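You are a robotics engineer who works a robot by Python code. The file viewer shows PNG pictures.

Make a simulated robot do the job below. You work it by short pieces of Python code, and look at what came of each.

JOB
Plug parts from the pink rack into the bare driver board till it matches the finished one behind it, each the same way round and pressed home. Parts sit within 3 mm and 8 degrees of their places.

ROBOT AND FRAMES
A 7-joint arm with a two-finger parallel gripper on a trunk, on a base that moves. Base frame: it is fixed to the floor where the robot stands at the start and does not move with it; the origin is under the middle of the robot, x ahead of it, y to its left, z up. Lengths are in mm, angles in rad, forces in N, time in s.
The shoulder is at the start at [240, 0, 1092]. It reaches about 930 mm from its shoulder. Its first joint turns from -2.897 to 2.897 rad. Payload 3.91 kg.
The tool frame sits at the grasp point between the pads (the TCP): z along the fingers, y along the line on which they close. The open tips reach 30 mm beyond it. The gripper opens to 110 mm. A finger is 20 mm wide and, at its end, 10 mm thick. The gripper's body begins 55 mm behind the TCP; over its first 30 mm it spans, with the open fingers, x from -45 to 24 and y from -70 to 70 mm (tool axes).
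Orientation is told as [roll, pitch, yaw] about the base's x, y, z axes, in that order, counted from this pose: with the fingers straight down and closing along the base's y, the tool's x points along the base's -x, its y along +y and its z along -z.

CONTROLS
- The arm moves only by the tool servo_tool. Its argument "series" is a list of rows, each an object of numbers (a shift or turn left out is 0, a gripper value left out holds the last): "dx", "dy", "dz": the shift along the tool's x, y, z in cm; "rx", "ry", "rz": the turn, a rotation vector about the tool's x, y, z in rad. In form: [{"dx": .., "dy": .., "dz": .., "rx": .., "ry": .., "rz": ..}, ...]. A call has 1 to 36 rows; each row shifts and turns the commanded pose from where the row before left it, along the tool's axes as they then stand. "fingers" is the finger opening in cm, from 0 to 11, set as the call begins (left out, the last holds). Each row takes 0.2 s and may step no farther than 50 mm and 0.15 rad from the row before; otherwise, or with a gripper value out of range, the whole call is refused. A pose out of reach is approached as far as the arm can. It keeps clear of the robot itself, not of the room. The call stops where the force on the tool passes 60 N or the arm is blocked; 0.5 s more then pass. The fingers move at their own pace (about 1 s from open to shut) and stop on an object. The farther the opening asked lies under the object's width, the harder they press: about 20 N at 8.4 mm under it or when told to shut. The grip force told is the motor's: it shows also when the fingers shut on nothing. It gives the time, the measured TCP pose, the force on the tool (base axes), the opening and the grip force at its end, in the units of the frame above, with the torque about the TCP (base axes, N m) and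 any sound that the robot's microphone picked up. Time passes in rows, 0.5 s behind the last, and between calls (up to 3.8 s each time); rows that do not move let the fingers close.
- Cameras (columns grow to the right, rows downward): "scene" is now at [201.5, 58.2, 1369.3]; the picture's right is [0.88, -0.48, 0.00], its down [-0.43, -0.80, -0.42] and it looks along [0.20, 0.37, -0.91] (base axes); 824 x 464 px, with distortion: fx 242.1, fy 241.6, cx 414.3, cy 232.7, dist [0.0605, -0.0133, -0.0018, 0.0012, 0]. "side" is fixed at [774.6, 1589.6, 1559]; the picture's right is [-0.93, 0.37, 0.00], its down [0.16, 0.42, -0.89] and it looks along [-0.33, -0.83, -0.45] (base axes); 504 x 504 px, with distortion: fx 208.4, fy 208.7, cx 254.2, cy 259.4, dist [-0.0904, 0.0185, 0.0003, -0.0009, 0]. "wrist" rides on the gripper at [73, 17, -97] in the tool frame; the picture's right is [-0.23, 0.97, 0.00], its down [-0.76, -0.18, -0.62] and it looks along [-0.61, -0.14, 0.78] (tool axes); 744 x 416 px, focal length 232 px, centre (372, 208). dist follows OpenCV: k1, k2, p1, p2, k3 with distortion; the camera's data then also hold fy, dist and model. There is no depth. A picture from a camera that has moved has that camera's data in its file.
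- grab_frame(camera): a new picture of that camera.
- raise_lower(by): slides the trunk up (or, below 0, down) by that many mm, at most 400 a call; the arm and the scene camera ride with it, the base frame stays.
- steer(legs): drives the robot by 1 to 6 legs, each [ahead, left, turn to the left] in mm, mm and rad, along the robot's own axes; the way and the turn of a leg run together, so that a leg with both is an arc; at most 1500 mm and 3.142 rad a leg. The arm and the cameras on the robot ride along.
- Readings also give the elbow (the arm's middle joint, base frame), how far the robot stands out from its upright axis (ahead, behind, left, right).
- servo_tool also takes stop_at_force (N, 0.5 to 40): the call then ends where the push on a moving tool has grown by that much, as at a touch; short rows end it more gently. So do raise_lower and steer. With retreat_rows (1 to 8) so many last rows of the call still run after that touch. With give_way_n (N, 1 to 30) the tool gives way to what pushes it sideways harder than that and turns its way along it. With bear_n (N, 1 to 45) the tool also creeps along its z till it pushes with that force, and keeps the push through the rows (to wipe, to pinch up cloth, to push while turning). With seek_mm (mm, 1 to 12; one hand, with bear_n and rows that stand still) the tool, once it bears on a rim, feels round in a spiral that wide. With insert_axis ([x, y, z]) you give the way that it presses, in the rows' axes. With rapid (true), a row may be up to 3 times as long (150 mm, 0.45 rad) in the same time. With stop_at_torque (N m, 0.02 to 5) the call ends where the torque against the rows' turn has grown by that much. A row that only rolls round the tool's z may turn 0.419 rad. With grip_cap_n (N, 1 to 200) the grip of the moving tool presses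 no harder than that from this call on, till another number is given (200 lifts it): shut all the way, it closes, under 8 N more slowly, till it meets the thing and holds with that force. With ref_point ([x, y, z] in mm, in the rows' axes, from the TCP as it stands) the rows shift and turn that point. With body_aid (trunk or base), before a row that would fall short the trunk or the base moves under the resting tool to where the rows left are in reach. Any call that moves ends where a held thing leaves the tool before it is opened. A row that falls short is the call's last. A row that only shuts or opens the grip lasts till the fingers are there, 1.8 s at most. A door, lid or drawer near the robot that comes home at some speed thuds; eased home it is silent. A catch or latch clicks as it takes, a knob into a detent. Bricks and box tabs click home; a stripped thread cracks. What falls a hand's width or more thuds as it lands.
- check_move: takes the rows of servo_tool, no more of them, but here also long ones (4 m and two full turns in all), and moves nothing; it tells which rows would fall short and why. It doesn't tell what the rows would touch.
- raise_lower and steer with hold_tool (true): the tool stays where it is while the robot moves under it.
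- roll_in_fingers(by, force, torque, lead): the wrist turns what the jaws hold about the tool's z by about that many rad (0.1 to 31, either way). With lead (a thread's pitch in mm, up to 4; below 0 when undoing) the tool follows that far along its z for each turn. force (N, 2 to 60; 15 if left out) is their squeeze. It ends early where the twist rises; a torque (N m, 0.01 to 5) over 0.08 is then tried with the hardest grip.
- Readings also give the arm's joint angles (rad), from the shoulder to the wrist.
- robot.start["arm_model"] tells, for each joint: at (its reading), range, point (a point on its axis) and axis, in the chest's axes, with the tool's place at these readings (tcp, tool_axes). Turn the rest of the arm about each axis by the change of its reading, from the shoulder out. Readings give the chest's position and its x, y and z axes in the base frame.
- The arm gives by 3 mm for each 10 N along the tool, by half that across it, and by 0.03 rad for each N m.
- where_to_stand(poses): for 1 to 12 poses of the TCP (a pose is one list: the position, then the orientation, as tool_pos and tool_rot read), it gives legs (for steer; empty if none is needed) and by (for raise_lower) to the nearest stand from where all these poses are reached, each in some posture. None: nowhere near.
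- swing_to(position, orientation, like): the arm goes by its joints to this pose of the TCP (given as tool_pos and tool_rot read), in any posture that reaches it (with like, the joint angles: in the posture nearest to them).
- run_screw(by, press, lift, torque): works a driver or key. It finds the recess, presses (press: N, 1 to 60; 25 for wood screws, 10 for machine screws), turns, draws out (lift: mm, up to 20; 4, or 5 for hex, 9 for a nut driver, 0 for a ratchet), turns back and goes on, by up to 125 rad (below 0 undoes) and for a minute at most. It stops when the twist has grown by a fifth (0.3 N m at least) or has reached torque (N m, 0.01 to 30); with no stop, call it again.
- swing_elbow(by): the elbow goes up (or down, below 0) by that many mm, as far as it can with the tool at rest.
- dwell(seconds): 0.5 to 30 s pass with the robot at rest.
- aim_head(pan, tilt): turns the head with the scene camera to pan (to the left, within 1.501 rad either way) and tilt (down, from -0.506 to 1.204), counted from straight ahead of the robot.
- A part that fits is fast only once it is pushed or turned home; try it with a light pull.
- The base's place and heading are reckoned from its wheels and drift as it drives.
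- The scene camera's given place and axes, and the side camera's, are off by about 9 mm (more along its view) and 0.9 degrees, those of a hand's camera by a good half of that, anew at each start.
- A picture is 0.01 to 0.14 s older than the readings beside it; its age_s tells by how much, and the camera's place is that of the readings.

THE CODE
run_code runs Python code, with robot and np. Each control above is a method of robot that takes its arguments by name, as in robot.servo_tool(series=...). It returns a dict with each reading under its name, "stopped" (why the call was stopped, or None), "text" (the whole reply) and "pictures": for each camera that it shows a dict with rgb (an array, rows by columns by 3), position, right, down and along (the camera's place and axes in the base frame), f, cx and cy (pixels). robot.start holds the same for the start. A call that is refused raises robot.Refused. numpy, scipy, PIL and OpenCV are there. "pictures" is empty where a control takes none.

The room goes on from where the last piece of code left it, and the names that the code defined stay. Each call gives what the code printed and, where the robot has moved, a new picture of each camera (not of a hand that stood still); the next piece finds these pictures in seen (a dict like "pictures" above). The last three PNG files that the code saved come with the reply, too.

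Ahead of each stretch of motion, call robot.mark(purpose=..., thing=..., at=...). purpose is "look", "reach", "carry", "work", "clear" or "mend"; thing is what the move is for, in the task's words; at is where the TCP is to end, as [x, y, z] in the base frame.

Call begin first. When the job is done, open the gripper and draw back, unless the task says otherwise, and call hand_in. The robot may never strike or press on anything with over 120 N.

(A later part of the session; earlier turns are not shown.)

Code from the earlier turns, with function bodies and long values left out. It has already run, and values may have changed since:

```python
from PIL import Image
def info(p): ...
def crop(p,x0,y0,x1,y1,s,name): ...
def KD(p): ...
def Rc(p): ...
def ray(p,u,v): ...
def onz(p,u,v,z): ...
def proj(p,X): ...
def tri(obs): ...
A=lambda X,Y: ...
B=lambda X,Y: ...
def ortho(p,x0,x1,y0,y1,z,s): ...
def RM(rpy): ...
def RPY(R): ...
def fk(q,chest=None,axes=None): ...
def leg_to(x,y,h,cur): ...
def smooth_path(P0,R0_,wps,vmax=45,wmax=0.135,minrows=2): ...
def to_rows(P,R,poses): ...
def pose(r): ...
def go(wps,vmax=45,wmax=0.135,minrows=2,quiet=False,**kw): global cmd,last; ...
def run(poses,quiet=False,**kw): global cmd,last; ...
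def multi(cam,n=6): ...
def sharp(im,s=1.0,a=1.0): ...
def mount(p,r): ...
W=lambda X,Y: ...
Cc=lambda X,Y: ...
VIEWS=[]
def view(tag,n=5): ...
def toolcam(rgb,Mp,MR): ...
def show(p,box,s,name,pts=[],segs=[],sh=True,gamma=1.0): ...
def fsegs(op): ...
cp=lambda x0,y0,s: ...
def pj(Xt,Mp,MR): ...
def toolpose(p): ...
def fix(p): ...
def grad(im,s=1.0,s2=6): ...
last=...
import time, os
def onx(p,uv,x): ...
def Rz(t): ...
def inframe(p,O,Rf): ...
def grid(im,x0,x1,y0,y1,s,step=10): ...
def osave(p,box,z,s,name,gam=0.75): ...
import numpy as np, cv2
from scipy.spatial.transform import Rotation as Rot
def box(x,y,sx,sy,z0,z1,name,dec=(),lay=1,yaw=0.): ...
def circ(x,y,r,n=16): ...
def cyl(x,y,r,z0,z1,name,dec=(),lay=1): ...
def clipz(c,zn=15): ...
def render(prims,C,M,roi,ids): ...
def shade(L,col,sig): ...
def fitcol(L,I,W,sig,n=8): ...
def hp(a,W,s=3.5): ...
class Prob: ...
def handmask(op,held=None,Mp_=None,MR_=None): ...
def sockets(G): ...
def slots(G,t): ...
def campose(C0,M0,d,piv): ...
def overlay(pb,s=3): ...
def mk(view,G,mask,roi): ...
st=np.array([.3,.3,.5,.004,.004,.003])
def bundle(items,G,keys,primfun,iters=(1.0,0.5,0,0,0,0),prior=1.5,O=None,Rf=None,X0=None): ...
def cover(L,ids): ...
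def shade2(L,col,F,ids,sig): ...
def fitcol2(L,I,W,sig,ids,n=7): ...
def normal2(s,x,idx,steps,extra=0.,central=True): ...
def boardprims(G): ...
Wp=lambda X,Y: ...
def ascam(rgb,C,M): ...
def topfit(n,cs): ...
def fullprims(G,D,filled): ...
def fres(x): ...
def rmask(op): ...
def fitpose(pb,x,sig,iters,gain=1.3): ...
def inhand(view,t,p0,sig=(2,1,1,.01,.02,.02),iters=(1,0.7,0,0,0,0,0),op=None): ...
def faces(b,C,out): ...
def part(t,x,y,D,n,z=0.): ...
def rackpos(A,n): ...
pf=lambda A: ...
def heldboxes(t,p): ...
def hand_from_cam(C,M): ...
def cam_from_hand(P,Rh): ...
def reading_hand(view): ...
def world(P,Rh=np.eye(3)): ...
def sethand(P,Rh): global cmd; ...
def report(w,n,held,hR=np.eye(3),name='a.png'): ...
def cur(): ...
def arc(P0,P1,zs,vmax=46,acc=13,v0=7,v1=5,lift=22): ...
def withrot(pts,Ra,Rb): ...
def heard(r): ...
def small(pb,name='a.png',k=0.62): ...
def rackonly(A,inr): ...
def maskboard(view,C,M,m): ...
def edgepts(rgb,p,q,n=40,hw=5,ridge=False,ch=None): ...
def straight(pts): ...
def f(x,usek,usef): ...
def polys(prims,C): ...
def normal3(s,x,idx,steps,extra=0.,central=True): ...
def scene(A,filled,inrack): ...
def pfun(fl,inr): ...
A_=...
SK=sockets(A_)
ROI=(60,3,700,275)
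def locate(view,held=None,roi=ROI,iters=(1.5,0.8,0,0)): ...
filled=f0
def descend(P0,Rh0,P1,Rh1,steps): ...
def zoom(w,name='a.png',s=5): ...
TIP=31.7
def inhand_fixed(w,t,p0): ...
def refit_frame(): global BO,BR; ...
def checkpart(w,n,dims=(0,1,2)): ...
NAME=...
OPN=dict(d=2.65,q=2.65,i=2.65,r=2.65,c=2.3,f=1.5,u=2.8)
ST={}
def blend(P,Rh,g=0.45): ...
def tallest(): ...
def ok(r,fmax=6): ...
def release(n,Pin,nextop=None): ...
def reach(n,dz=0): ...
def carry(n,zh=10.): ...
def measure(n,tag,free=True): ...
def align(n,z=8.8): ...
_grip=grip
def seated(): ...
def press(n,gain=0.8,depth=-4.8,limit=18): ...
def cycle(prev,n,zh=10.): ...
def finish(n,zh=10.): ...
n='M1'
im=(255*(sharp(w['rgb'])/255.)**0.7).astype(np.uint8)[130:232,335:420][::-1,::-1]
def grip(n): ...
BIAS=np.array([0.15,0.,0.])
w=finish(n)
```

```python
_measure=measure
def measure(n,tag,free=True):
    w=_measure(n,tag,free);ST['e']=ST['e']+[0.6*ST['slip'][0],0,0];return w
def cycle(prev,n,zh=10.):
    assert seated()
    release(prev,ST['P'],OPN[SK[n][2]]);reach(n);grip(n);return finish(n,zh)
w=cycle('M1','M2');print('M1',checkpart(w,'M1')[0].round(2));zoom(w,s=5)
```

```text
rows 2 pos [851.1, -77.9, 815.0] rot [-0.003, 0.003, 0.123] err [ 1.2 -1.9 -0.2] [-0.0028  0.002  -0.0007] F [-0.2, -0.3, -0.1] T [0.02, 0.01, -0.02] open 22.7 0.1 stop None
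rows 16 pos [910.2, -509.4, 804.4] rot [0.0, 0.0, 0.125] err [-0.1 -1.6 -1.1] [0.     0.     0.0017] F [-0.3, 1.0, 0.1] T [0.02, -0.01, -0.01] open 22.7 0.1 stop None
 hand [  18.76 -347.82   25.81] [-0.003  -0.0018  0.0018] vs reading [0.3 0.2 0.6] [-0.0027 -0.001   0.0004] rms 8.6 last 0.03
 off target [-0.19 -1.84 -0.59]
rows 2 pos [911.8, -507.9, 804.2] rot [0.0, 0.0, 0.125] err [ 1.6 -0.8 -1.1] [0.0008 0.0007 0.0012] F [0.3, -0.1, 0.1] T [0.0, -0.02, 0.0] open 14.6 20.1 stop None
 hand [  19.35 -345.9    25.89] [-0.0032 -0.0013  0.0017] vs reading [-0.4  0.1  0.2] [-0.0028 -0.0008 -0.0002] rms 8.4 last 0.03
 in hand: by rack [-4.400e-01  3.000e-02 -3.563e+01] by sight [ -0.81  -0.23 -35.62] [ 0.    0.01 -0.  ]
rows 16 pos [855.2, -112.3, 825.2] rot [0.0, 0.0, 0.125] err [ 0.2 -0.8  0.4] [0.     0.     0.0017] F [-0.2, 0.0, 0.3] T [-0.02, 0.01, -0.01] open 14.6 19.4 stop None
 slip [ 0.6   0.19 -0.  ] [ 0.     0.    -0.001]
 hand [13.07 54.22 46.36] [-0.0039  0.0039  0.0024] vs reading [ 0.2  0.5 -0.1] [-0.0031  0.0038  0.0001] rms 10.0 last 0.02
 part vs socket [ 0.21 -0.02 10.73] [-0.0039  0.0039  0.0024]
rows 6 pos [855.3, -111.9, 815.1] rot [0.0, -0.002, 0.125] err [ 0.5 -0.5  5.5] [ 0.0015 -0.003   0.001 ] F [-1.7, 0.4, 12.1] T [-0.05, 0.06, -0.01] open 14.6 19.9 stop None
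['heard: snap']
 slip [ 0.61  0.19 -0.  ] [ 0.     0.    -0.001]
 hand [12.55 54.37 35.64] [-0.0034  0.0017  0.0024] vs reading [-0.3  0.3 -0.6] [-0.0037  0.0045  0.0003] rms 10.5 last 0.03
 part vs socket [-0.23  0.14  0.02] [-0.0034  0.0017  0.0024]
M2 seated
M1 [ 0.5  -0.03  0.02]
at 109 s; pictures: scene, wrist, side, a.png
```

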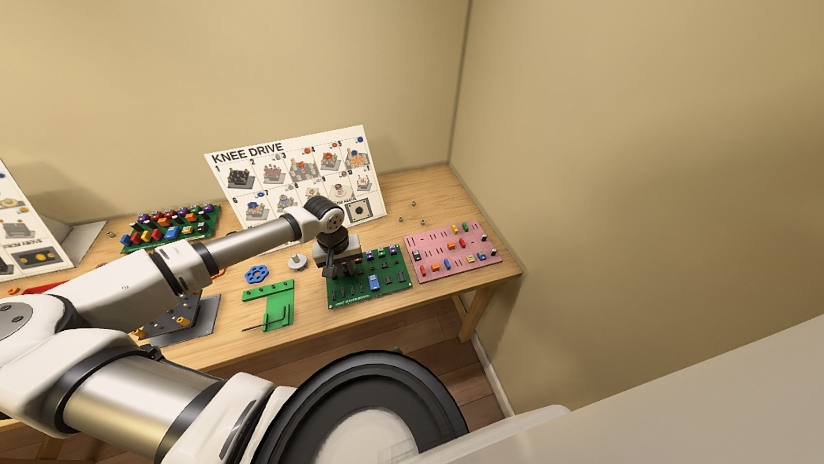

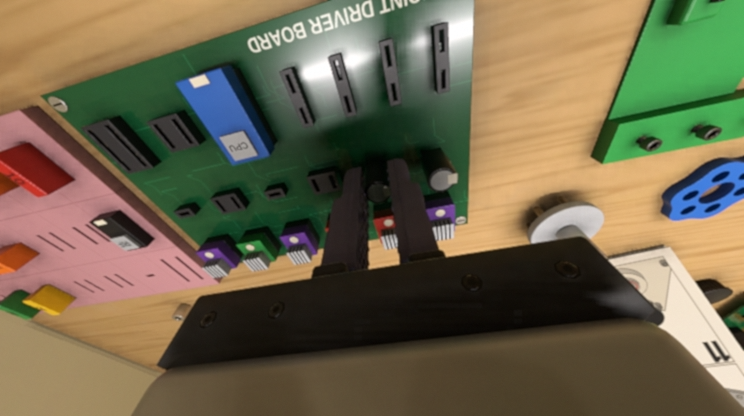

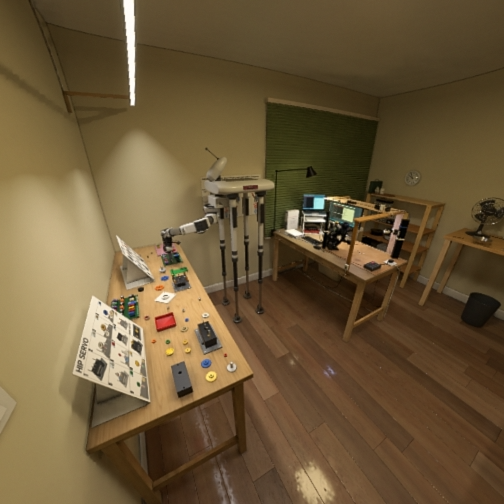

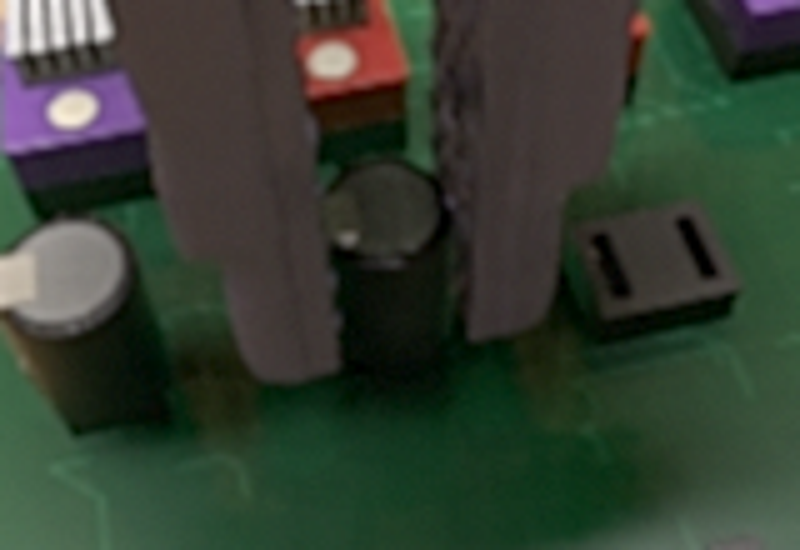

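```python
def finish(n,zh=10.):
    w=carry(n,zh)
    assert np.abs(ST['slip']).max()<(0.95 if ST['t']=='c' else 0.7),'slip'
    if np.abs(ST['e'][:2]-BIAS[:2]).max()>1.5: w=align(n)
    assert np.abs(ST['e'][:2]-BIAS[:2]).max()<1.5
    w=press(n);print(n,'seated' if seated() else 'NOT SEATED');return w
w=cycle('M2','M3');zoom(w,s=4)
```

```text
rows 5 pos [854.8, -112.8, 841.1] rot [0.0, -0.004, 0.125] err [ 0.  -1.5  0.8] [ 0.0018 -0.005   0.001 ] F [0.0, 0.1, 0.4] T [0.02, 0.01, 0.01] open 22.6 0.2 stop None
rows 11 pos [832.0, -365.3, 804.7] rot [0.0, -0.004, 0.125] err [-0.2 -1.1 -0.3] [ 0.0005 -0.004   0.0017] F [-0.8, -1.1, 0.3] T [0.02, -0.03, -0.02] open 26.7 0.0 stop None
 hand [ -42.29 -194.56   27.15] [-0.0018 -0.0036  0.0004] vs reading [-0.5  0.   0.4] [-0.0015 -0.0002 -0.001 ] rms 5.8 last 0.02
 off target [-1.36 -0.62  1.25]
rows 2 pos [830.8, -363.9, 804.1] rot [0.0, -0.004, 0.125] err [-0.8  0.1 -0.5] [ 0.0009 -0.0028  0.0016] F [-0.4, -0.3, -0.2] T [0.02, -0.03, 0.03] open 19.1 20.3 stop None
 hand [ -41.9  -193.16   26.06] [-0.0023 -0.0046  0.001 ] vs reading [0.5 0.4 0.3] [-0.0022 -0.0017 -0.0006] rms 6.1 last 0.02
 in hand: by rack [  0.8  -0.7 -35.8] by sight [  0.72   0.58 -35.8 ] [-0.    -0.005  0.001]
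rows 12 pos [858.8, -146.0, 825.5] rot [0.0, -0.004, 0.125] err [0.8 1.4 0.6] [ 0.0005 -0.004   0.0017] F [0.1, 0.6, -0.6] T [-0.01, 0.01, -0.02] open 19.0 20.0 stop None
 slip [-0.03 -0.15  0.  ] [-0.     0.015 -0.002]
 hand [12.14 20.13 46.36] [-0.0015 -0.0006  0.0022] vs reading [-0.2  0.6 -0. ] [-0.0015  0.0036  0.0007] rms 10.1 last 0.03
 part vs socket [ 0.82  1.98 10.56] [-0.0015 -0.0006  0.0022]
rows 2 pos [858.6, -147.1, 824.1] rot [-0.001, -0.003, 0.126] err [0.6 0.9 0.7] [-0.0002 -0.0029  0.0021] F [0.0, 1.0, -0.2] T [0.02, 0.0, -0.02] open 19.0 19.4 stop None
 slip [ 0.01 -0.2   0.  ] [-0.     0.014 -0.002]
 hand [11.53 18.63 44.69] [-0.0017 -0.0009  0.0033] vs reading [0.1 0.1 0.3] [-0.0006  0.0018  0.0013] rms 9.6 last 0.02
 part vs socket [0.22 0.47 8.89] [-0.0017 -0.0009  0.0033]
rows 6 pos [857.6, -148.3, 816.6] rot [0.007, -0.002, 0.124] err [-0.4 -0.5  6.7] [ 0.008  -0.0006 -0.0007] F [-2.8, 3.6, 14.3] T [0.13, 0.1, 0.01] open 19.0 20.0 stop None
['heard: snap']
 slip [ 0.04 -0.04  0.  ] [-0.     0.009 -0.001]
 hand [11.26 18.06 36.49] [ 0.0044 -0.0006  0.0022] vs reading [ 0.5 -0.1 -0.8] [-0.0012  0.0021  0.0018] rms 9.9 last 0.03
 part vs socket [-0.06  0.12  0.69] [ 0.0044 -0.0006  0.0022]
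M3 seated
at 118 s; pictures: scene, wrist, side, a.png
```

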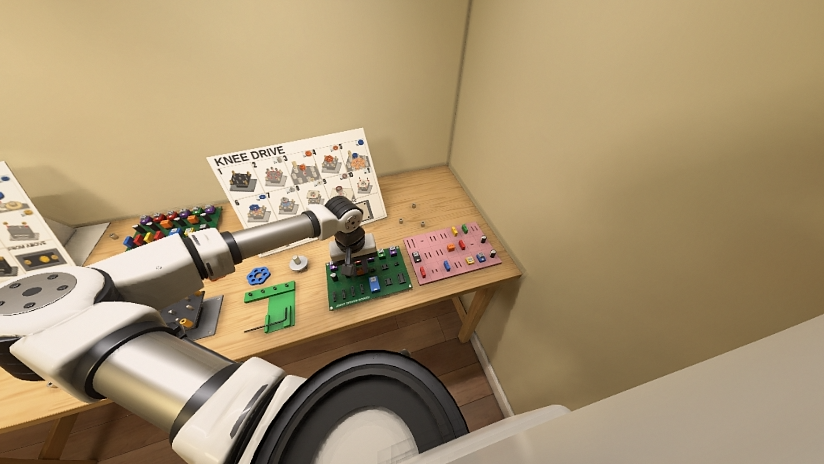

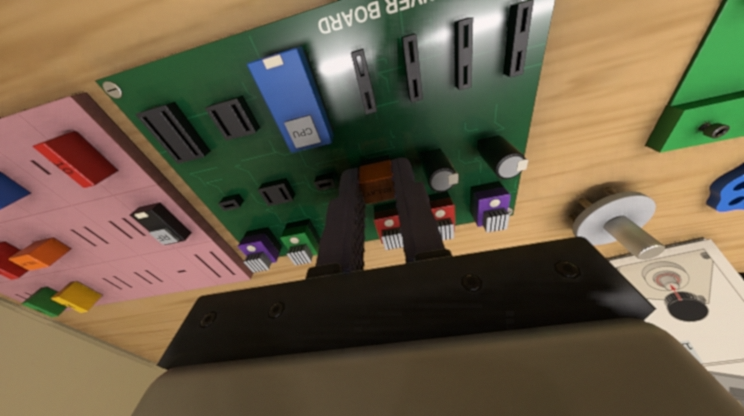

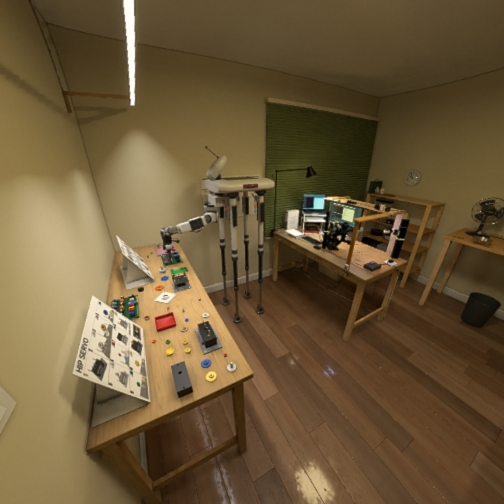

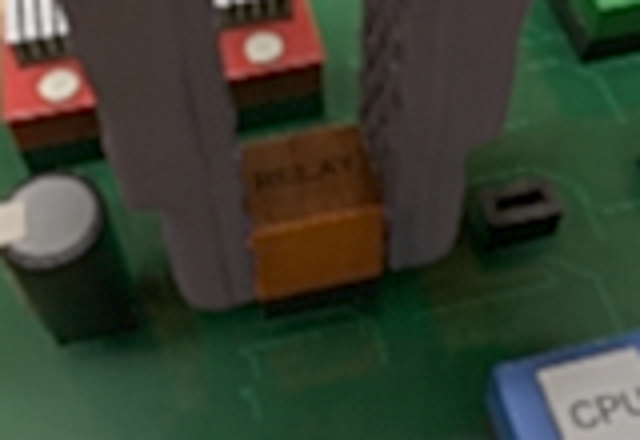

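```python
print(last['chest position'],last['trunk travel left (down, up)'])
w=cycle('M3','M4');print('----');w=cycle('M4','M5');zoom(w,s=4)
```

```text
[354.8, -215.0, 1092.1] [-606.0, 76.0]
rows 5 pos [858.7, -148.5, 840.8] rot [0.007, -0.002, 0.124] err [ 0.7 -0.9  0.5] [ 0.008  -0.0006 -0.0007] F [0.3, 0.0, 0.5] T [0.02, 0.01, 0.02] open 26.0 0.0 stop None
rows 14 pos [913.2, -547.0, 803.5] rot [0.007, -0.002, 0.124] err [-1.8 -1.5 -2. ] [ 0.0072 -0.0011  0.0008] F [0.8, -0.3, -0.8] T [0.01, -0.02, 0.01] open 23.2 0.0 stop None
 hand [  17.38 -384.63   24.9 ] [ 0.0025 -0.0036  0.0006] vs reading [0.2 0.4 0.8] [-0.0039 -0.0014 -0.0003] rms 8.3 last 0.01
 off target [-1.54 -0.65 -1.5 ]
rows 2 pos [914.4, -546.3, 806.1] rot [0.007, -0.002, 0.124] err [ 0.1 -0.9  0. ] [ 0.0063 -0.0001  0.0006] F [0.5, 0.5, 0.3] T [0.01, 0.02, -0.04] open 14.5 19.9 stop None
 hand [  17.44 -384.68   26.46] [ 0.0032 -0.002   0.0005] vs reading [ 0.3  0.1 -0.2] [-0.0029 -0.0001  0.0002] rms 8.4 last 0.02
 in hand: by rack [  1.41   0.58 -36.19] by sight [  1.06  -0.19 -36.19] [0.    0.005 0.   ]
rows 15 pos [862.8, -183.0, 825.9] rot [0.002, 0.002, 0.122] err [0.8 0.2 0.6] [ 0.0017  0.0022 -0.0013] F [0.4, 0.6, -0.3] T [0.03, 0.02, 0.02] open 14.5 19.6 stop None
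 slip [ 0.6   0.16 -0.  ] [ 0.    -0.002 -0.   ]
 hand [ 11.3  -18.38  47.12] [0.0032 0.0037 0.0008] vs reading [ 0.2 -0.2  0.6] [0.0004 0.0018 0.0016] rms 9.3 last 0.03
 part vs socket [ 0.31 -0.36 10.93] [0.0032 0.0037 0.0008]
rows 6 pos [861.8, -183.8, 814.9] rot [0.002, 0.004, 0.124] err [ 0.1 -0.7  4.9] [0.0007 0.003  0.0005] F [-3.0, 1.0, 13.0] T [0.05, 0.11, 0.02] open 14.5 20.2 stop None
['heard: snap']
 slip [ 0.2   0.15 -0.  ] [ 0.    -0.001 -0.   ]
 hand [ 10.98 -18.3   36.55] [0.0038 0.0058 0.0014] vs reading [-0.2  0.2  0.2] [0.0007 0.0022 0.0006] rms 9.4 last 0.01
 part vs socket [-0.1  -0.26  0.35] [0.0038 0.0058 0.0014]
M4 seated
----
rows 5 pos [863.2, -184.2, 840.6] rot [0.004, 0.002, 0.124] err [ 1.3 -0.9  0.3] [0.0029 0.0013 0.0005] F [1.2, 0.0, -0.1] T [0.02, 0.05, 0.02] open 22.8 0.1 stop None
rows 11 pos [900.2, -432.8, 805.6] rot [0.004, 0.004, 0.124] err [-0.8 -0.5  0.6] [0.0035 0.0045 0.0007] F [-0.2, 0.1, 0.0] T [-0.01, -0.02, 0.03] open 26.6 0.1 stop None
 hand [  18.48 -270.52   25.33] [0.0046 0.0064 0.    ] vs reading [-0.  -0.4 -1.3] [ 0.0003  0.003  -0.0003] rms 9.4 last 0.02
 off target [-0.53 -0.53 -0.58]
rows 1 pos [900.3, -432.4, 805.8] rot [0.004, 0.004, 0.124] err [-0.5  0.2  1. ] [0.0024 0.0024 0.0007] F [-0.6, 0.1, 0.4] T [0.01, 0.0, 0.0] open 19.2 20.0 stop None
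 hand [  18.53 -270.13   25.85] [0.0042 0.0052 0.    ] vs reading [-0.1 -0.4 -0.9] [-0.0001  0.0019 -0.0003] rms 9.0 last 0.02
 in hand: by rack [  0.67  -0.   -35.58] by sight [  0.2    0.68 -35.59] [-0.    -0.005  0.002]
rows 12 pos [870.0, -219.4, 824.0] rot [0.0, 0.0, 0.124] err [ 2.8 -0.6 -0.7] [-0.     -0.      0.0007] F [-0.4, -1.0, -0.8] T [0.01, -0.01, 0.01] open 19.2 19.5 stop None
 slip [-0.02 -0.12  0.01] [-0.     0.015 -0.003]
 hand [ 13.67 -54.3   45.98] [0.0018 0.0013 0.0018] vs reading [-0.4 -0.3  0.4] [0.0007 0.0017 0.0005] rms 11.0 last 0.02
 part vs socket [ 1.96 -0.33 10.39] [0.0018 0.0013 0.0018]
rows 2 pos [867.0, -217.8, 823.4] rot [0.0, 0.0, 0.122] err [0.3 1.  0.1] [-0.0005 -0.0004 -0.0018] F [-0.2, -2.5, -0.4] T [-0.09, -0.02, 0.01] open 19.2 20.2 stop None
 slip [ 0.2  -0.16  0.01] [-0.     0.015 -0.003]
 hand [ 12.1  -53.12  44.35] [0.0018 0.0022 0.0014] vs reading [0.1 0.2 0.1] [0.0019 0.0031 0.002 ] rms 10.4 last 0.03
 part vs socket [0.35 0.84 8.77] [0.0018 0.0022 0.0014]
rows 6 pos [866.2, -219.1, 814.7] rot [0.006, -0.003, 0.124] err [-0.7  0.   4.9] [ 0.0055 -0.0033 -0.    ] F [-0.4, 0.5, 12.6] T [0.04, 0.05, 0.01] open 19.2 20.4 stop None
['heard: snap']
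 slip [ 0.1  -0.1   0.01] [-0.     0.008 -0.   ]
 hand [ 11.14 -53.95  36.32] [ 0.0047 -0.0001  0.0018] vs reading [ 0.6  0.5 -0.2] [-0.0001  0.0021  0.0013] rms 11.2 last 0.03
 part vs socket [-0.53  0.12  0.73] [ 0.0047 -0.0001  0.0018]
M5 seated
at 138 s; pictures: scene, wrist, side, a.png
```

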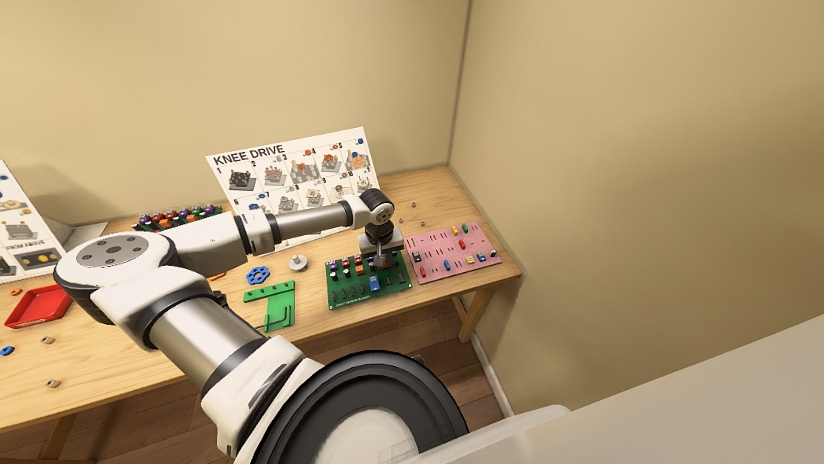

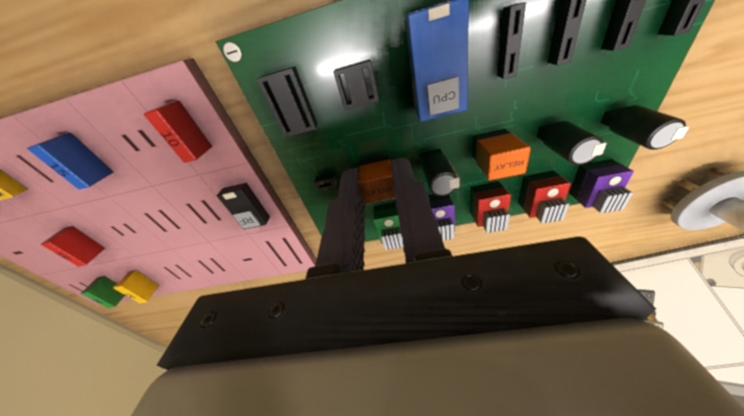

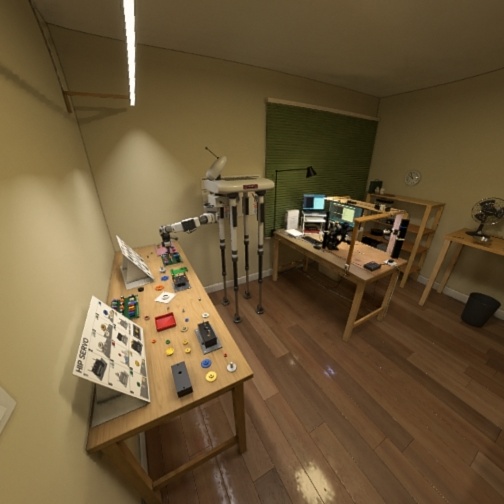

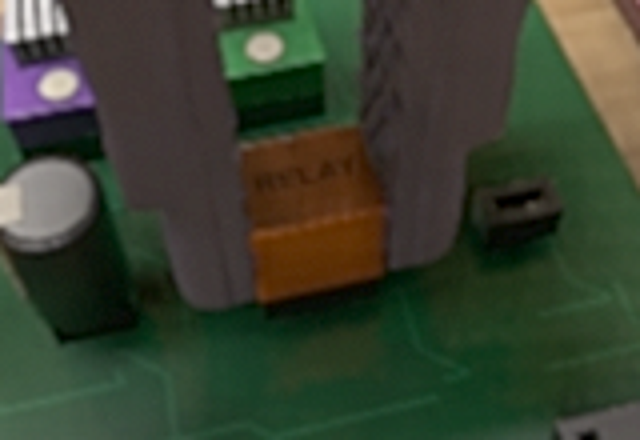

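```python
def align(n,z=9.8):
    Pc,Rc_=cur();e=ST['e']-BIAS;d=np.r_[-0.75*e[:2],min(0,z-e[2])]
    r=run([world(Pc+d*[.7,.7,.4],Rc_),world(Pc+d,Rc_)],quiet=True);ok(r);return measure(n,'_hover2')
def _press(n,gain=0.85,depth=-4.3,limit=16):
    Pc,Rc_=cur();e=ST['e']-BIAS;cor=np.r_[-gain*e[:2],0];dz=e[2]-depth;z2=max(0.8,e[2]-8.6)
    zs=[0.4*z2,z2]+list(np.linspace(z2,dz,5)[1:])
    robot.mark(purpose="work", thing="press the "+NAME[n]+" home in its socket", at=list(world(ST['P']+cor-[0,0,e[2]])[0]))
    r=run([world(Pc+cor-[0,0,z],Rc_) for z in zs],quiet=True,stop_at_force=limit);print(heard(r))
    w=measure(n,'_in',free=False);ST['snap']=bool(heard(r));return w
w=cycle('M5','M6',10.8);zoom(w,s=4)
```

```text
rows 5 pos [864.8, -219.4, 840.5] rot [0.004, -0.003, 0.124] err [-2.  -0.4  0.2] [ 0.0036 -0.0035 -0.    ] F [0.0, -0.1, 0.4] T [0.0, -0.01, 0.02] open 26.1 0.0 stop None
rows 13 pos [855.4, -552.2, 804.8] rot [0.006, -0.003, 0.124] err [-0.   0.6 -0.7] [ 0.0063 -0.0022  0.0008] F [0.2, 0.6, 0.5] T [0.02, 0.0, -0.02] open 23.0 0.0 stop None
 hand [ -41.88 -382.72   26.28] [0.0025 0.0016 0.0003] vs reading [-0.4  0.  -0.1] [-0.0017  0.0038 -0.0005] rms 5.1 last 0.03
 off target [-0.8   1.21 -0.12]
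rows 2 pos [854.9, -554.3, 804.5] rot [0.006, -0.003, 0.124] err [-0.2 -1.  -1. ] [ 0.0056 -0.0028  0.0007] F [0.0, -0.1, 0.5] T [-0.03, 0.03, 0.0] open 14.7 19.9 stop None
 hand [ -42.21 -384.35   26.05] [ 0.0029 -0.0003  0.0003] vs reading [0.  0.9 0.5] [-0.0017  0.0015 -0.0002] rms 5.0 last 0.03
 in hand: by rack [  1.12   0.31 -35.79] by sight [ 7.000e-01 -3.000e-02 -3.579e+01] [0.    0.002 0.   ]
rows 14 pos [870.9, -255.0, 825.2] rot [0.002, -0.006, 0.12] err [-0.3 -0.4 -0.5] [ 0.0027 -0.0057 -0.0032] F [0.1, 0.0, 0.3] T [0.04, -0.01, 0.0] open 14.7 20.3 stop None
 slip [ 0.53 -0.13 -0.  ] [ 0.    -0.001  0.   ]
 hand [ 11.3  -91.02  46.28] [-0.0004 -0.0032  0.0008] vs reading [ 1.  -0.4  0.2] [-0.0021  0.001   0.0019] rms 12.6 last 0.02
 part vs socket [ 0.22 -1.13 10.49] [-0.0004 -0.0032  0.0008]
rows 6 pos [871.1, -254.8, 815.4] rot [-0.003, -0.007, 0.121] err [ 0.3 -0.6  5.1] [-0.0021 -0.0063 -0.0025] F [-0.6, -0.7, 13.3] T [-0.05, -0.01, -0.03] open 14.7 19.8 stop None
['heard: snap']
 slip [ 0.3  -0.12 -0.  ] [ 0.    -0.001  0.   ]
 hand [ 10.7  -89.95  36.34] [-0.0023 -0.005   0.0002] vs reading [-0.3  0.2 -0.5] [0.     0.002  0.0017] rms 13.4 last 0.02
 part vs socket [-0.32 -0.13  0.56] [-0.0023 -0.005   0.0002]
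M6 seated
at 148 s; pictures: scene, wrist, side, a.png
```

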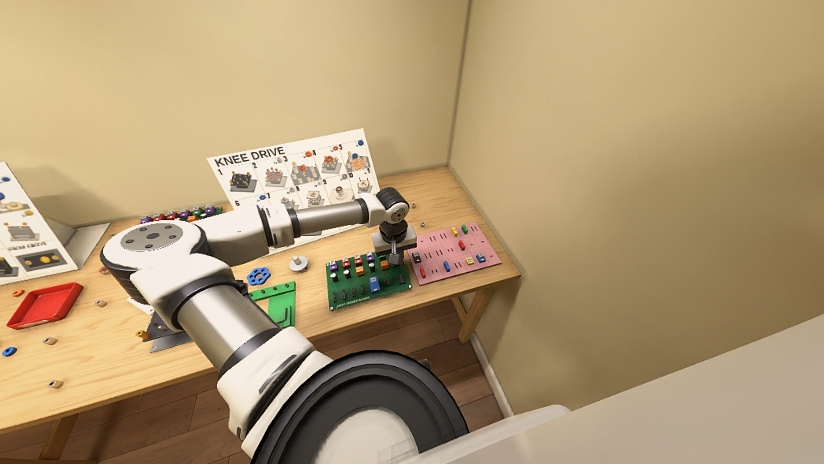

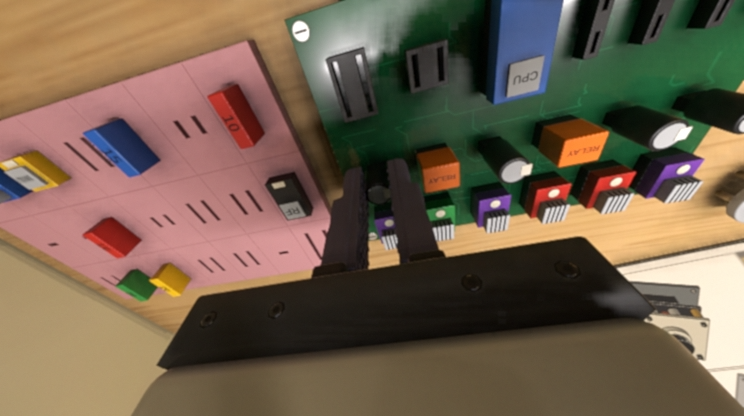

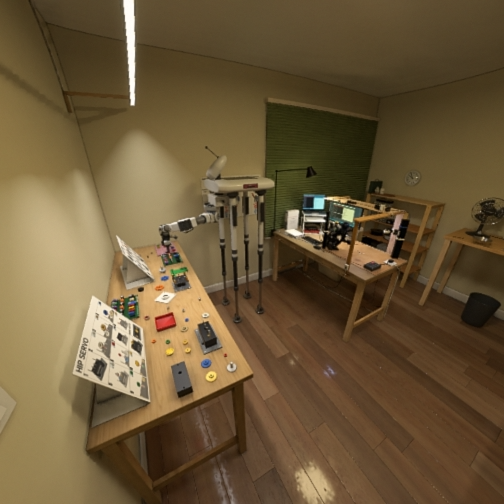

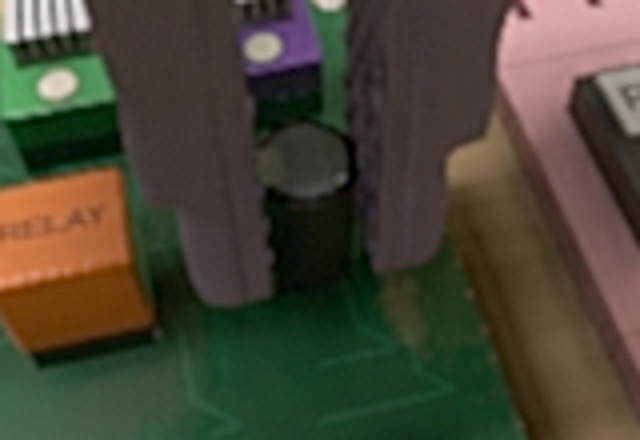

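```python
OPN['f']=1.9;REL=dict(OPN);REL['f']=1.4
def release(n,Pin,nextop=None):
    t=SK[n][2];Pc,Rc_=cur();Pa=np.r_[Pin[:2]*.5+Pc[:2]*.5,Pin[2]+0.3]
    if n not in filled: filled.append(n)
    rows=[Pa,Pa];rise=nextop is None or abs(nextop-REL[t])>0.01
    if rise:
        top=A_[t.upper()+'H']+A_.get(t.upper()+'kH',0);zt=max(top,tallest())+TIP+6
        rows+=[np.r_[Pa[:2],Pa[2]+f*(zt-Pa[2])] for f in(.25,.7,1)]
    robot.mark(purpose="clear", thing=NAME[n], at=list(world(rows[-1])[0]))
    r=run([world(p,Rc_) for p in rows],quiet=True,fingers=REL[t]);ok(r)
assert seated()
n='F1';release('M6',ST['P'],OPN['f']);w0=reach(n);w=grip(n)
f=lambda w:cv2.resize((255*(sharp(w['rgb'])/255.)**0.7).astype(np.uint8)[130:232,335:420][::-1,::-1],(425,510),interpolation=cv2.INTER_CUBIC)
Image.fromarray(np.hstack([f(w0),f(w),cv2.resize(overlay(ST['pb']),(425,510))])).save('a.png')
```

```text
rows 5 pos [870.7, -255.1, 841.2] rot [-0.001, -0.005, 0.122] err [-0.1 -0.7  0.9] [-0.0004 -0.0041 -0.0015] F [-0.4, -0.7, 1.3] T [0.01, 0.02, -0.01] open 22.5 0.0 stop None
rows 9 pos [836.0, -402.6, 806.4] rot [-0.003, -0.006, 0.122] err [-0.9 -0.7  1.4] [-0.0022 -0.0063 -0.0013] F [-0.6, -0.2, -0.3] T [0.03, 0.01, -0.03] open 18.6 0.1 stop None
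 hand [ -41.89 -232.     26.55] [-0.0034 -0.0057 -0.0005] vs reading [-0.3  0.8 -0.5] [-0.0002 -0.      0.0002] rms 6.8 last 0.03
 off target [-0.93 -0.06  0.65]
rows 1 pos [835.9, -402.6, 806.0] rot [-0.002, -0.005, 0.124] err [-0.5 -0.6  0.7] [-0.0006 -0.0034  0.0009] F [0.1, 1.2, 0.2] T [-0.04, -0.05, -0.05] open 8.0 20.3 stop None
 hand [ -41.93 -232.02   26.09] [-0.0042 -0.0067 -0.0007] vs reading [-0.2  0.8 -0.5] [-0.0014 -0.0015 -0.0011] rms 6.6 last 0.03
 in hand: by rack [  0.74   0.23 -35.83] by sight [  0.93   0.14 -35.83] [-0.     0.006  0.009]
at 153 s; pictures: scene, wrist, side, a.png
```

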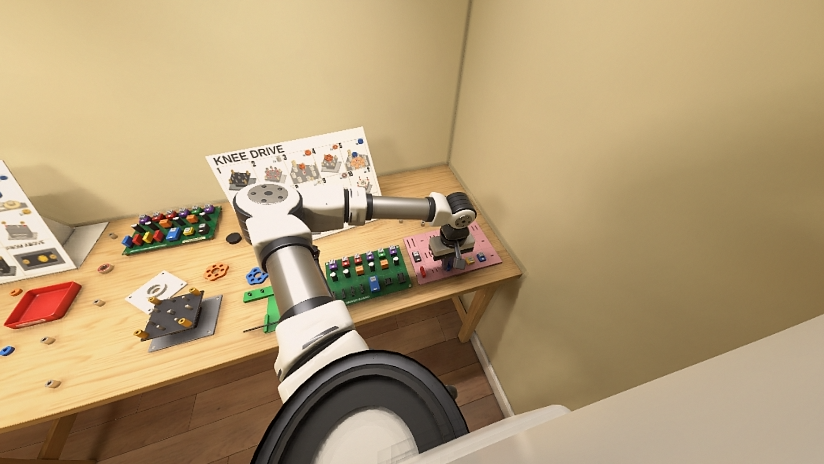

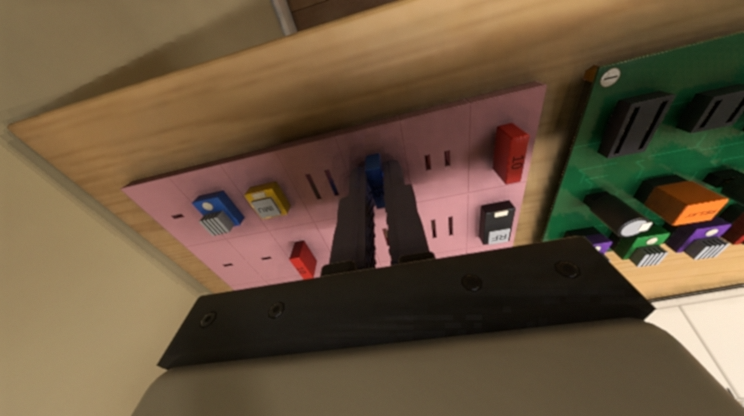

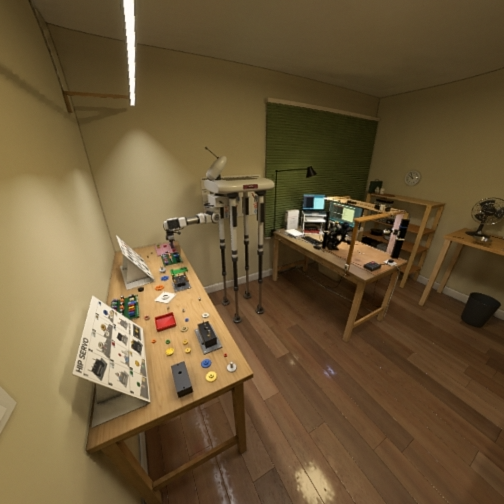

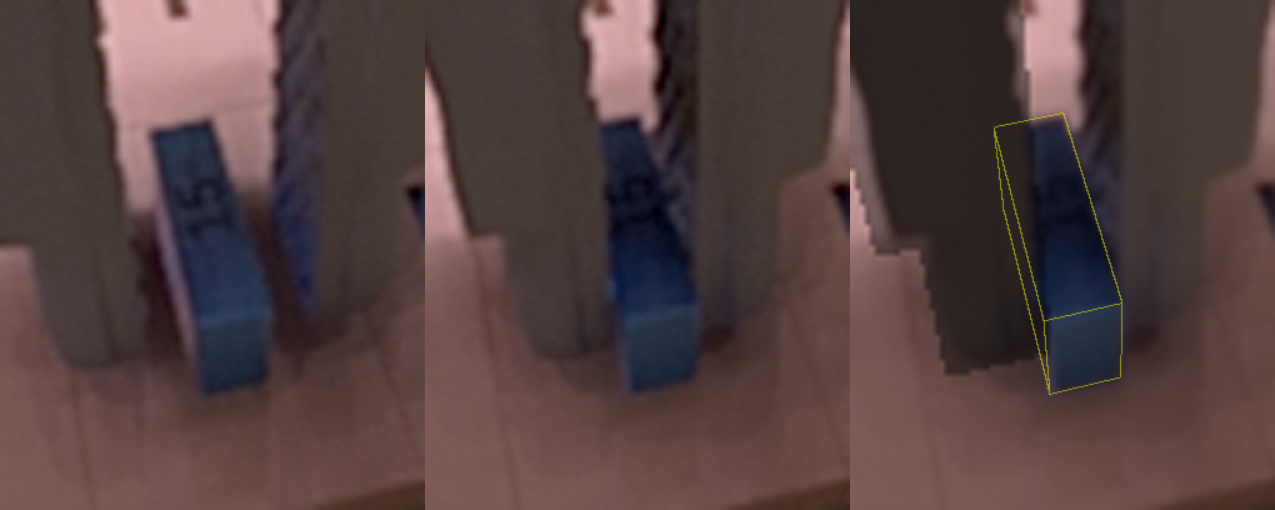

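```python
w=finish(n,10.8);zoom(w,s=4)
```

```text
rows 14 pos [796.4, -73.6, 824.2] rot [-0.003, 0.001, 0.122] err [-0.   0.7 -1.6] [-0.0031  0.0006 -0.0013] F [1.2, 0.1, -0.1] T [0.01, 0.01, 0.05] open 8.0 19.9 stop None
 slip [ 0.24 -0.39 -0.  ] [ 0.    0.01 -0.  ]
 hand [-39.06  98.67  44.74] [-0.009   0.0041 -0.0013] vs reading [ 1.  -0.5 -1.3] [-0.0071  0.0034 -0.0009] rms 10.5 last 0.03
 part vs socket [1.57 0.15 8.91] [-0.009   0.0041 -0.0013]
rows 2 pos [796.9, -75.2, 825.3] rot [-0.003, 0.001, 0.122] err [ 0.9 -1.   0.4] [-0.0003 -0.0003 -0.0009] F [-0.8, 0.2, 0.0] T [0.0, 0.0, 0.0] open 8.0 20.2 stop None
 slip [ 0.27 -0.36 -0.  ] [0.    0.011 0.   ]
 hand [-39.91  98.51  44.56] [-0.0088  0.0038 -0.0014] vs reading [ 0.4 -0.1 -1.8] [-0.007   0.0031 -0.001 ] rms 10.7 last 0.02
 part vs socket [ 0.73 -0.    8.73] [-0.0088  0.0038 -0.0014]
rows 6 pos [796.3, -74.8, 815.2] rot [0.002, -0.001, 0.12] err [ 0.3 -0.7  4.4] [ 0.0068 -0.0022 -0.0026] F [-0.6, 2.3, 10.8] T [0.06, 0.02, 0.0] open 8.0 19.7 stop None
['heard: snap']
 slip [ 0.07 -0.23 -0.  ] [0.    0.012 0.003]
 hand [-40.25  97.77  36.14] [-0.0051 -0.0014 -0.0008] vs reading [ 1.2 -0.3 -0.2] [-0.0068  0.0006  0.0011] rms 8.8 last 0.03
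 part vs socket [ 0.59 -0.61  0.31] [-0.0051 -0.0014 -0.0008]
F1 seated
at 158 s; pictures: scene, wrist, side, a.png
```

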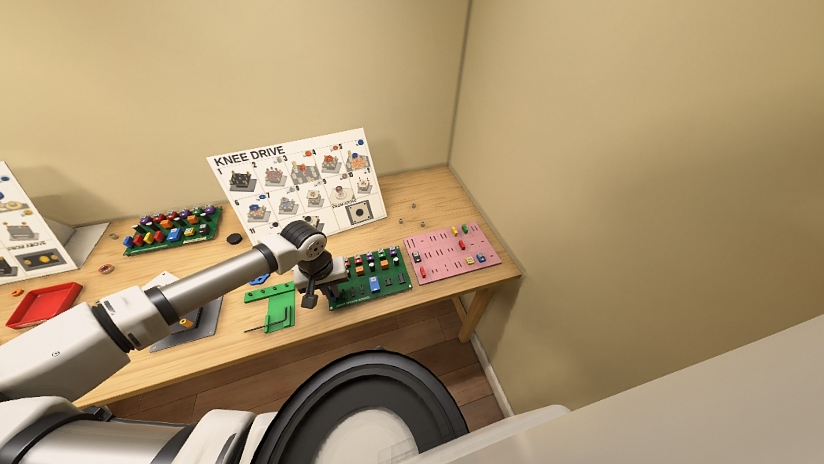

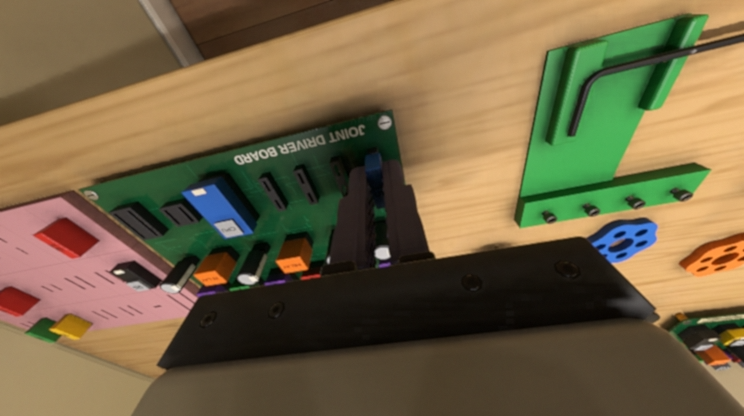

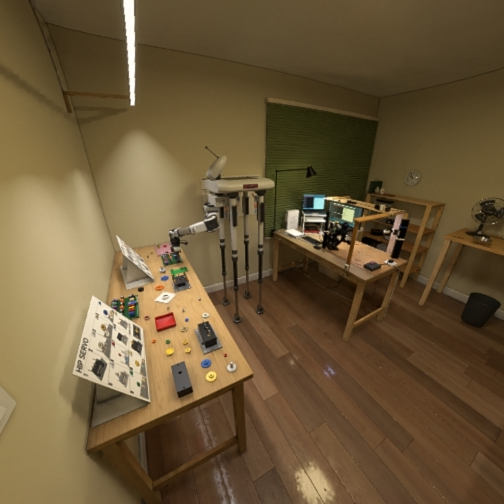

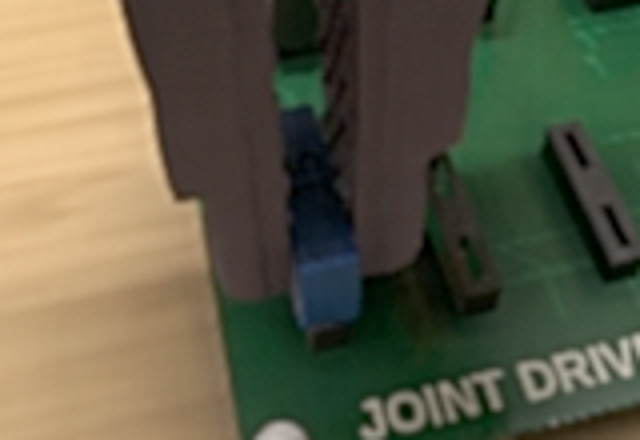

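```python
def bundle2(vs,A,keys,iters=(0,0,0),prior=0.5,rs=0.0012):
    n=len(keys);g0=np.array([A[k] for k in keys]);g=g0.copy();pbs=[];base=[];D=[]
    for v in vs:
        P0,Rh0=reading_hand(v);P,Rh=hand_from_cam(*v['cam']);C0,M0=cam_from_hand(P,Rh0);piv=P.copy();base.append((C0,M0,piv))
        D.append(np.r_[0,0,0,Rot.from_matrix(Rh@Rh0.T).as_rotvec()])
        pbs.append(Prob(v['rgb'],v['mask'],ROI,lambda x,C0=C0,M0=M0,piv=piv,v=v:(scene({**A,**dict(zip(keys,x[6:]))},v['filled'],v['inrack']),*campose(C0,M0,x[:6],piv))))
    D=np.array(D);m=len(vs);stp=np.r_[st,np.full(n,0.35)]
    for ex in iters:
        N=6*m+n;H=np.zeros((N,N));b=np.zeros(N)
        for j,pb in enumerate(pbs):
            h,gg=pb.normal(np.r_[D[j],g],np.arange(6+n),stp,ex);ii=np.r_[6*j+np.arange(6),6*m+np.arange(n)];H[np.ix_(ii,ii)]+=h*.3;b[ii]+=gg*.3
        pw=np.r_[np.tile(1/np.array([5,5,5,rs,rs,rs])**2,m),np.full(n,1/prior**2)]
        d=np.linalg.solve(H+np.diag(pw),b-pw*np.r_[D.ravel(),g-g0])*1.25;D+=d[:6*m].reshape(-1,6);g+=d[6*m:]
        print([round(p.rms,1) for p in pbs],np.abs(d[6*m:]).max().round(2))
    print(D[:,3:].round(4).tolist())
    return {**A,**dict(zip(keys,g))}
byt={v['tag']:v for v in VIEWS}
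vs=[byt[k] for k in('F5_push2','m2_at','B3_hover','B6_hover','M1_hover','M3_hover','M6_hover','f3_at','F1_hover','b2_at')]
keys=[k for k in A_ if k[0] in 'DCRFUIQ' or k in('h','rg','rz','rx','ry','bw','bd','bx','by','sh','bt','fL','fW','cL','cW','rL','rW','dL','dW','uL','uW','iL','iW','qL','qW')]
t=time.time();A4=bundle2(vs,A_,keys);print(time.time()-t)
print({k:(round(float(A_[k]),1),round(float(A4[k]),1)) for k in keys if abs(A4[k]-A_[k])>0.15})
```

```text
[7.3, 7.4, 8.1, 10.6, 10.1, 10.0, 12.6, 6.6, 10.5, 10.9] 0.62
[7.1, 7.2, 7.4, 9.3, 9.0, 9.0, 11.7, 6.3, 10.1, 10.3] 0.25
[7.0, 7.3, 7.3, 9.0, 8.6, 8.8, 11.4, 6.2, 9.9, 10.1] 0.24
[[-0.0004, -0.0, 0.0001], [-0.0012, 0.0012, 0.0008], [0.0003, 0.0005, -0.0001], [-0.001, 0.0018, 0.0016], [-0.0015, 0.0014, 0.0026], [-0.0002, 0.002, 0.0011], [-0.0011, 0.0005, 0.0015], [0.0004, 0.0006, 0.0009], [-0.0021, 0.0025, -0.0001], [-0.0016, 0.0026, 0.0005]]
42.02072286605835
{'h': (7.8, 8.1), 'bw': (227.8, 228.7), 'sh': (1.0, 1.3), 'bt': (2.9, 2.1), 'dL': (24.3, 24.1), 'dW': (20.4, 20.1), 'cW': (12.6, 12.9), 'rL': (14.9, 14.5), 'rW': (18.9, 19.1), 'fL': (28.0, 28.2), 'fW': (6.4, 6.2), 'uL': (40.7, 40.2), 'iL': (18.3, 18.6), 'iW': (19.1, 19.3), 'qW': (19.4, 19.1), 'DL': (25.1, 25.4), 'DW': (19.3, 19.7), 'DH': (8.4, 8.9), 'DkL': (13.7, 13.4), 'DkW': (14.7, 14.4), 'DkH': (7.6, 7.9), 'Ddx': (-8.4, -7.9), 'CR': (7.3, 7.5), 'CH': (22.5, 23.0), 'Csy': (5.7, 5.9), 'Csd': (4.7, 4.4), 'RW': (19.8, 19.5), 'RH': (18.9, 19.3), 'FW': (8.7, 8.3), 'UL': (43.6, 43.3), 'UH': (9.1, 10.0), 'Ukx': (12.1, 11.8), 'UkL': (14.3, 14.2), 'UkH': (1.6, 2.2), 'Utx': (-19.7, -20.0), 'UtW': (8.4, 8.2), 'IW': (20.2, 19.9), 'IkW': (14.5, 14.3), 'ItL': (4.1, 3.9), 'QL': (32.6, 32.9), 'QkL': (13.8, 14.0), 'QtW': (8.3, 8.1), 'rg': (0.9, 0.6)}
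at 158 s; pictures: none, as the robot has not moved
```

```python
A_=A4;PD=A_;SK=sockets(A_)
P,Rh,e=report(byt['F1_in'],'F1',('f',ST['HP']),name=None)
BIAS=np.array([0.2,-0.1,0.])
w=cycle('F1','F2',11.2);zoom(w,s=4)
```

```text
hand [-40.55  97.9   37.25] [-0.0009 -0.0001 -0.0002] vs reading [ 0.9 -0.2  0.9] [-0.0027  0.0019  0.0018] rms 7.5 last 0.03
 part vs socket [ 0.24 -0.33  1.42] [-0.0009 -0.0001 -0.0002]
rows 5 pos [797.3, -76.0, 843.3] rot [0.002, -0.003, 0.12] err [ 0.8 -1.6  2.5] [ 0.0071 -0.0042 -0.0025] F [0.4, -0.4, 0.0] T [-0.03, 0.01, 0.04] open 13.9 0.1 stop None
rows 11 pos [827.9, -328.0, 804.0] rot [0.002, -0.003, 0.12] err [ 0.3 -1.4 -1. ] [ 0.0023 -0.0027 -0.0033] F [0.3, -0.4, -0.2] T [-0.03, -0.01, 0.0] open 19.3 0.0 stop None
 hand [ -41.11 -155.91   25.22] [ 0.0001 -0.003   0.0001] vs reading [-0.1  0.4  0.2] [-0.0022 -0.0003  0.002 ] rms 7.0 last 0.02
 off target [-0.2   0.09 -0.64]
rows 1 pos [826.1, -327.5, 804.8] rot [0.002, -0.003, 0.12] err [-1.4 -1.   0.1] [ 0.0022 -0.0018 -0.0033] F [-1.0, 0.0, -0.9] T [0.02, 0.03, 0.01] open 8.0 19.7 stop None
 hand [ -41.66 -156.07   26.01] [-0.     -0.0042 -0.0001] vs reading [ 1.4  0.7 -1. ] [-0.0018 -0.0005  0.0016] rms 6.9 last 0.03
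 in hand: by rack [  0.59   0.07 -36.02] by sight [  0.63  -0.06 -36.02] [-0.     0.01   0.007]
rows 12 pos [800.6, -100.4, 828.8] rot [0.002, -0.003, 0.12] err [ 0.9 -1.3  2.5] [ 0.0023 -0.0027 -0.0033] F [-0.4, -0.2, 0.5] T [0.0, 0.0, -0.02] open 7.9 20.1 stop None
 slip [-0.3  -0.23  0.01] [0.    0.014 0.001]
 hand [-40.49  72.53  48.9 ] [ 0.001  -0.0011 -0.0011] vs reading [-0.3 -0.3 -0.2] [-0.001   0.0023  0.0007] rms 9.5 last 0.02
 part vs socket [ 0.12 -0.64 12.89] [ 0.001  -0.0011 -0.0011]
rows 6 pos [799.7, -99.9, 815.9] rot [0.003, -0.006, 0.123] err [-0.3 -1.   6.5] [ 0.0034 -0.0053  0.0001] F [0.2, -1.4, 15.3] T [0.0, 0.09, 0.02] open 7.9 19.6 stop None
['heard: snap']
 slip [-0.17 -0.16  0.  ] [0.    0.012 0.002]
 hand [-40.13  73.12  36.58] [ 0.0016 -0.0042 -0.    ] vs reading [-0.1  0.  -0.5] [-0.0004  0.0012  0.0004] rms 7.0 last 0.02
 part vs socket [ 0.58 -0.02  0.57] [ 0.0016 -0.0042 -0.    ]
F2 seated
at 167 s; pictures: scene, wrist, side, a.png
```

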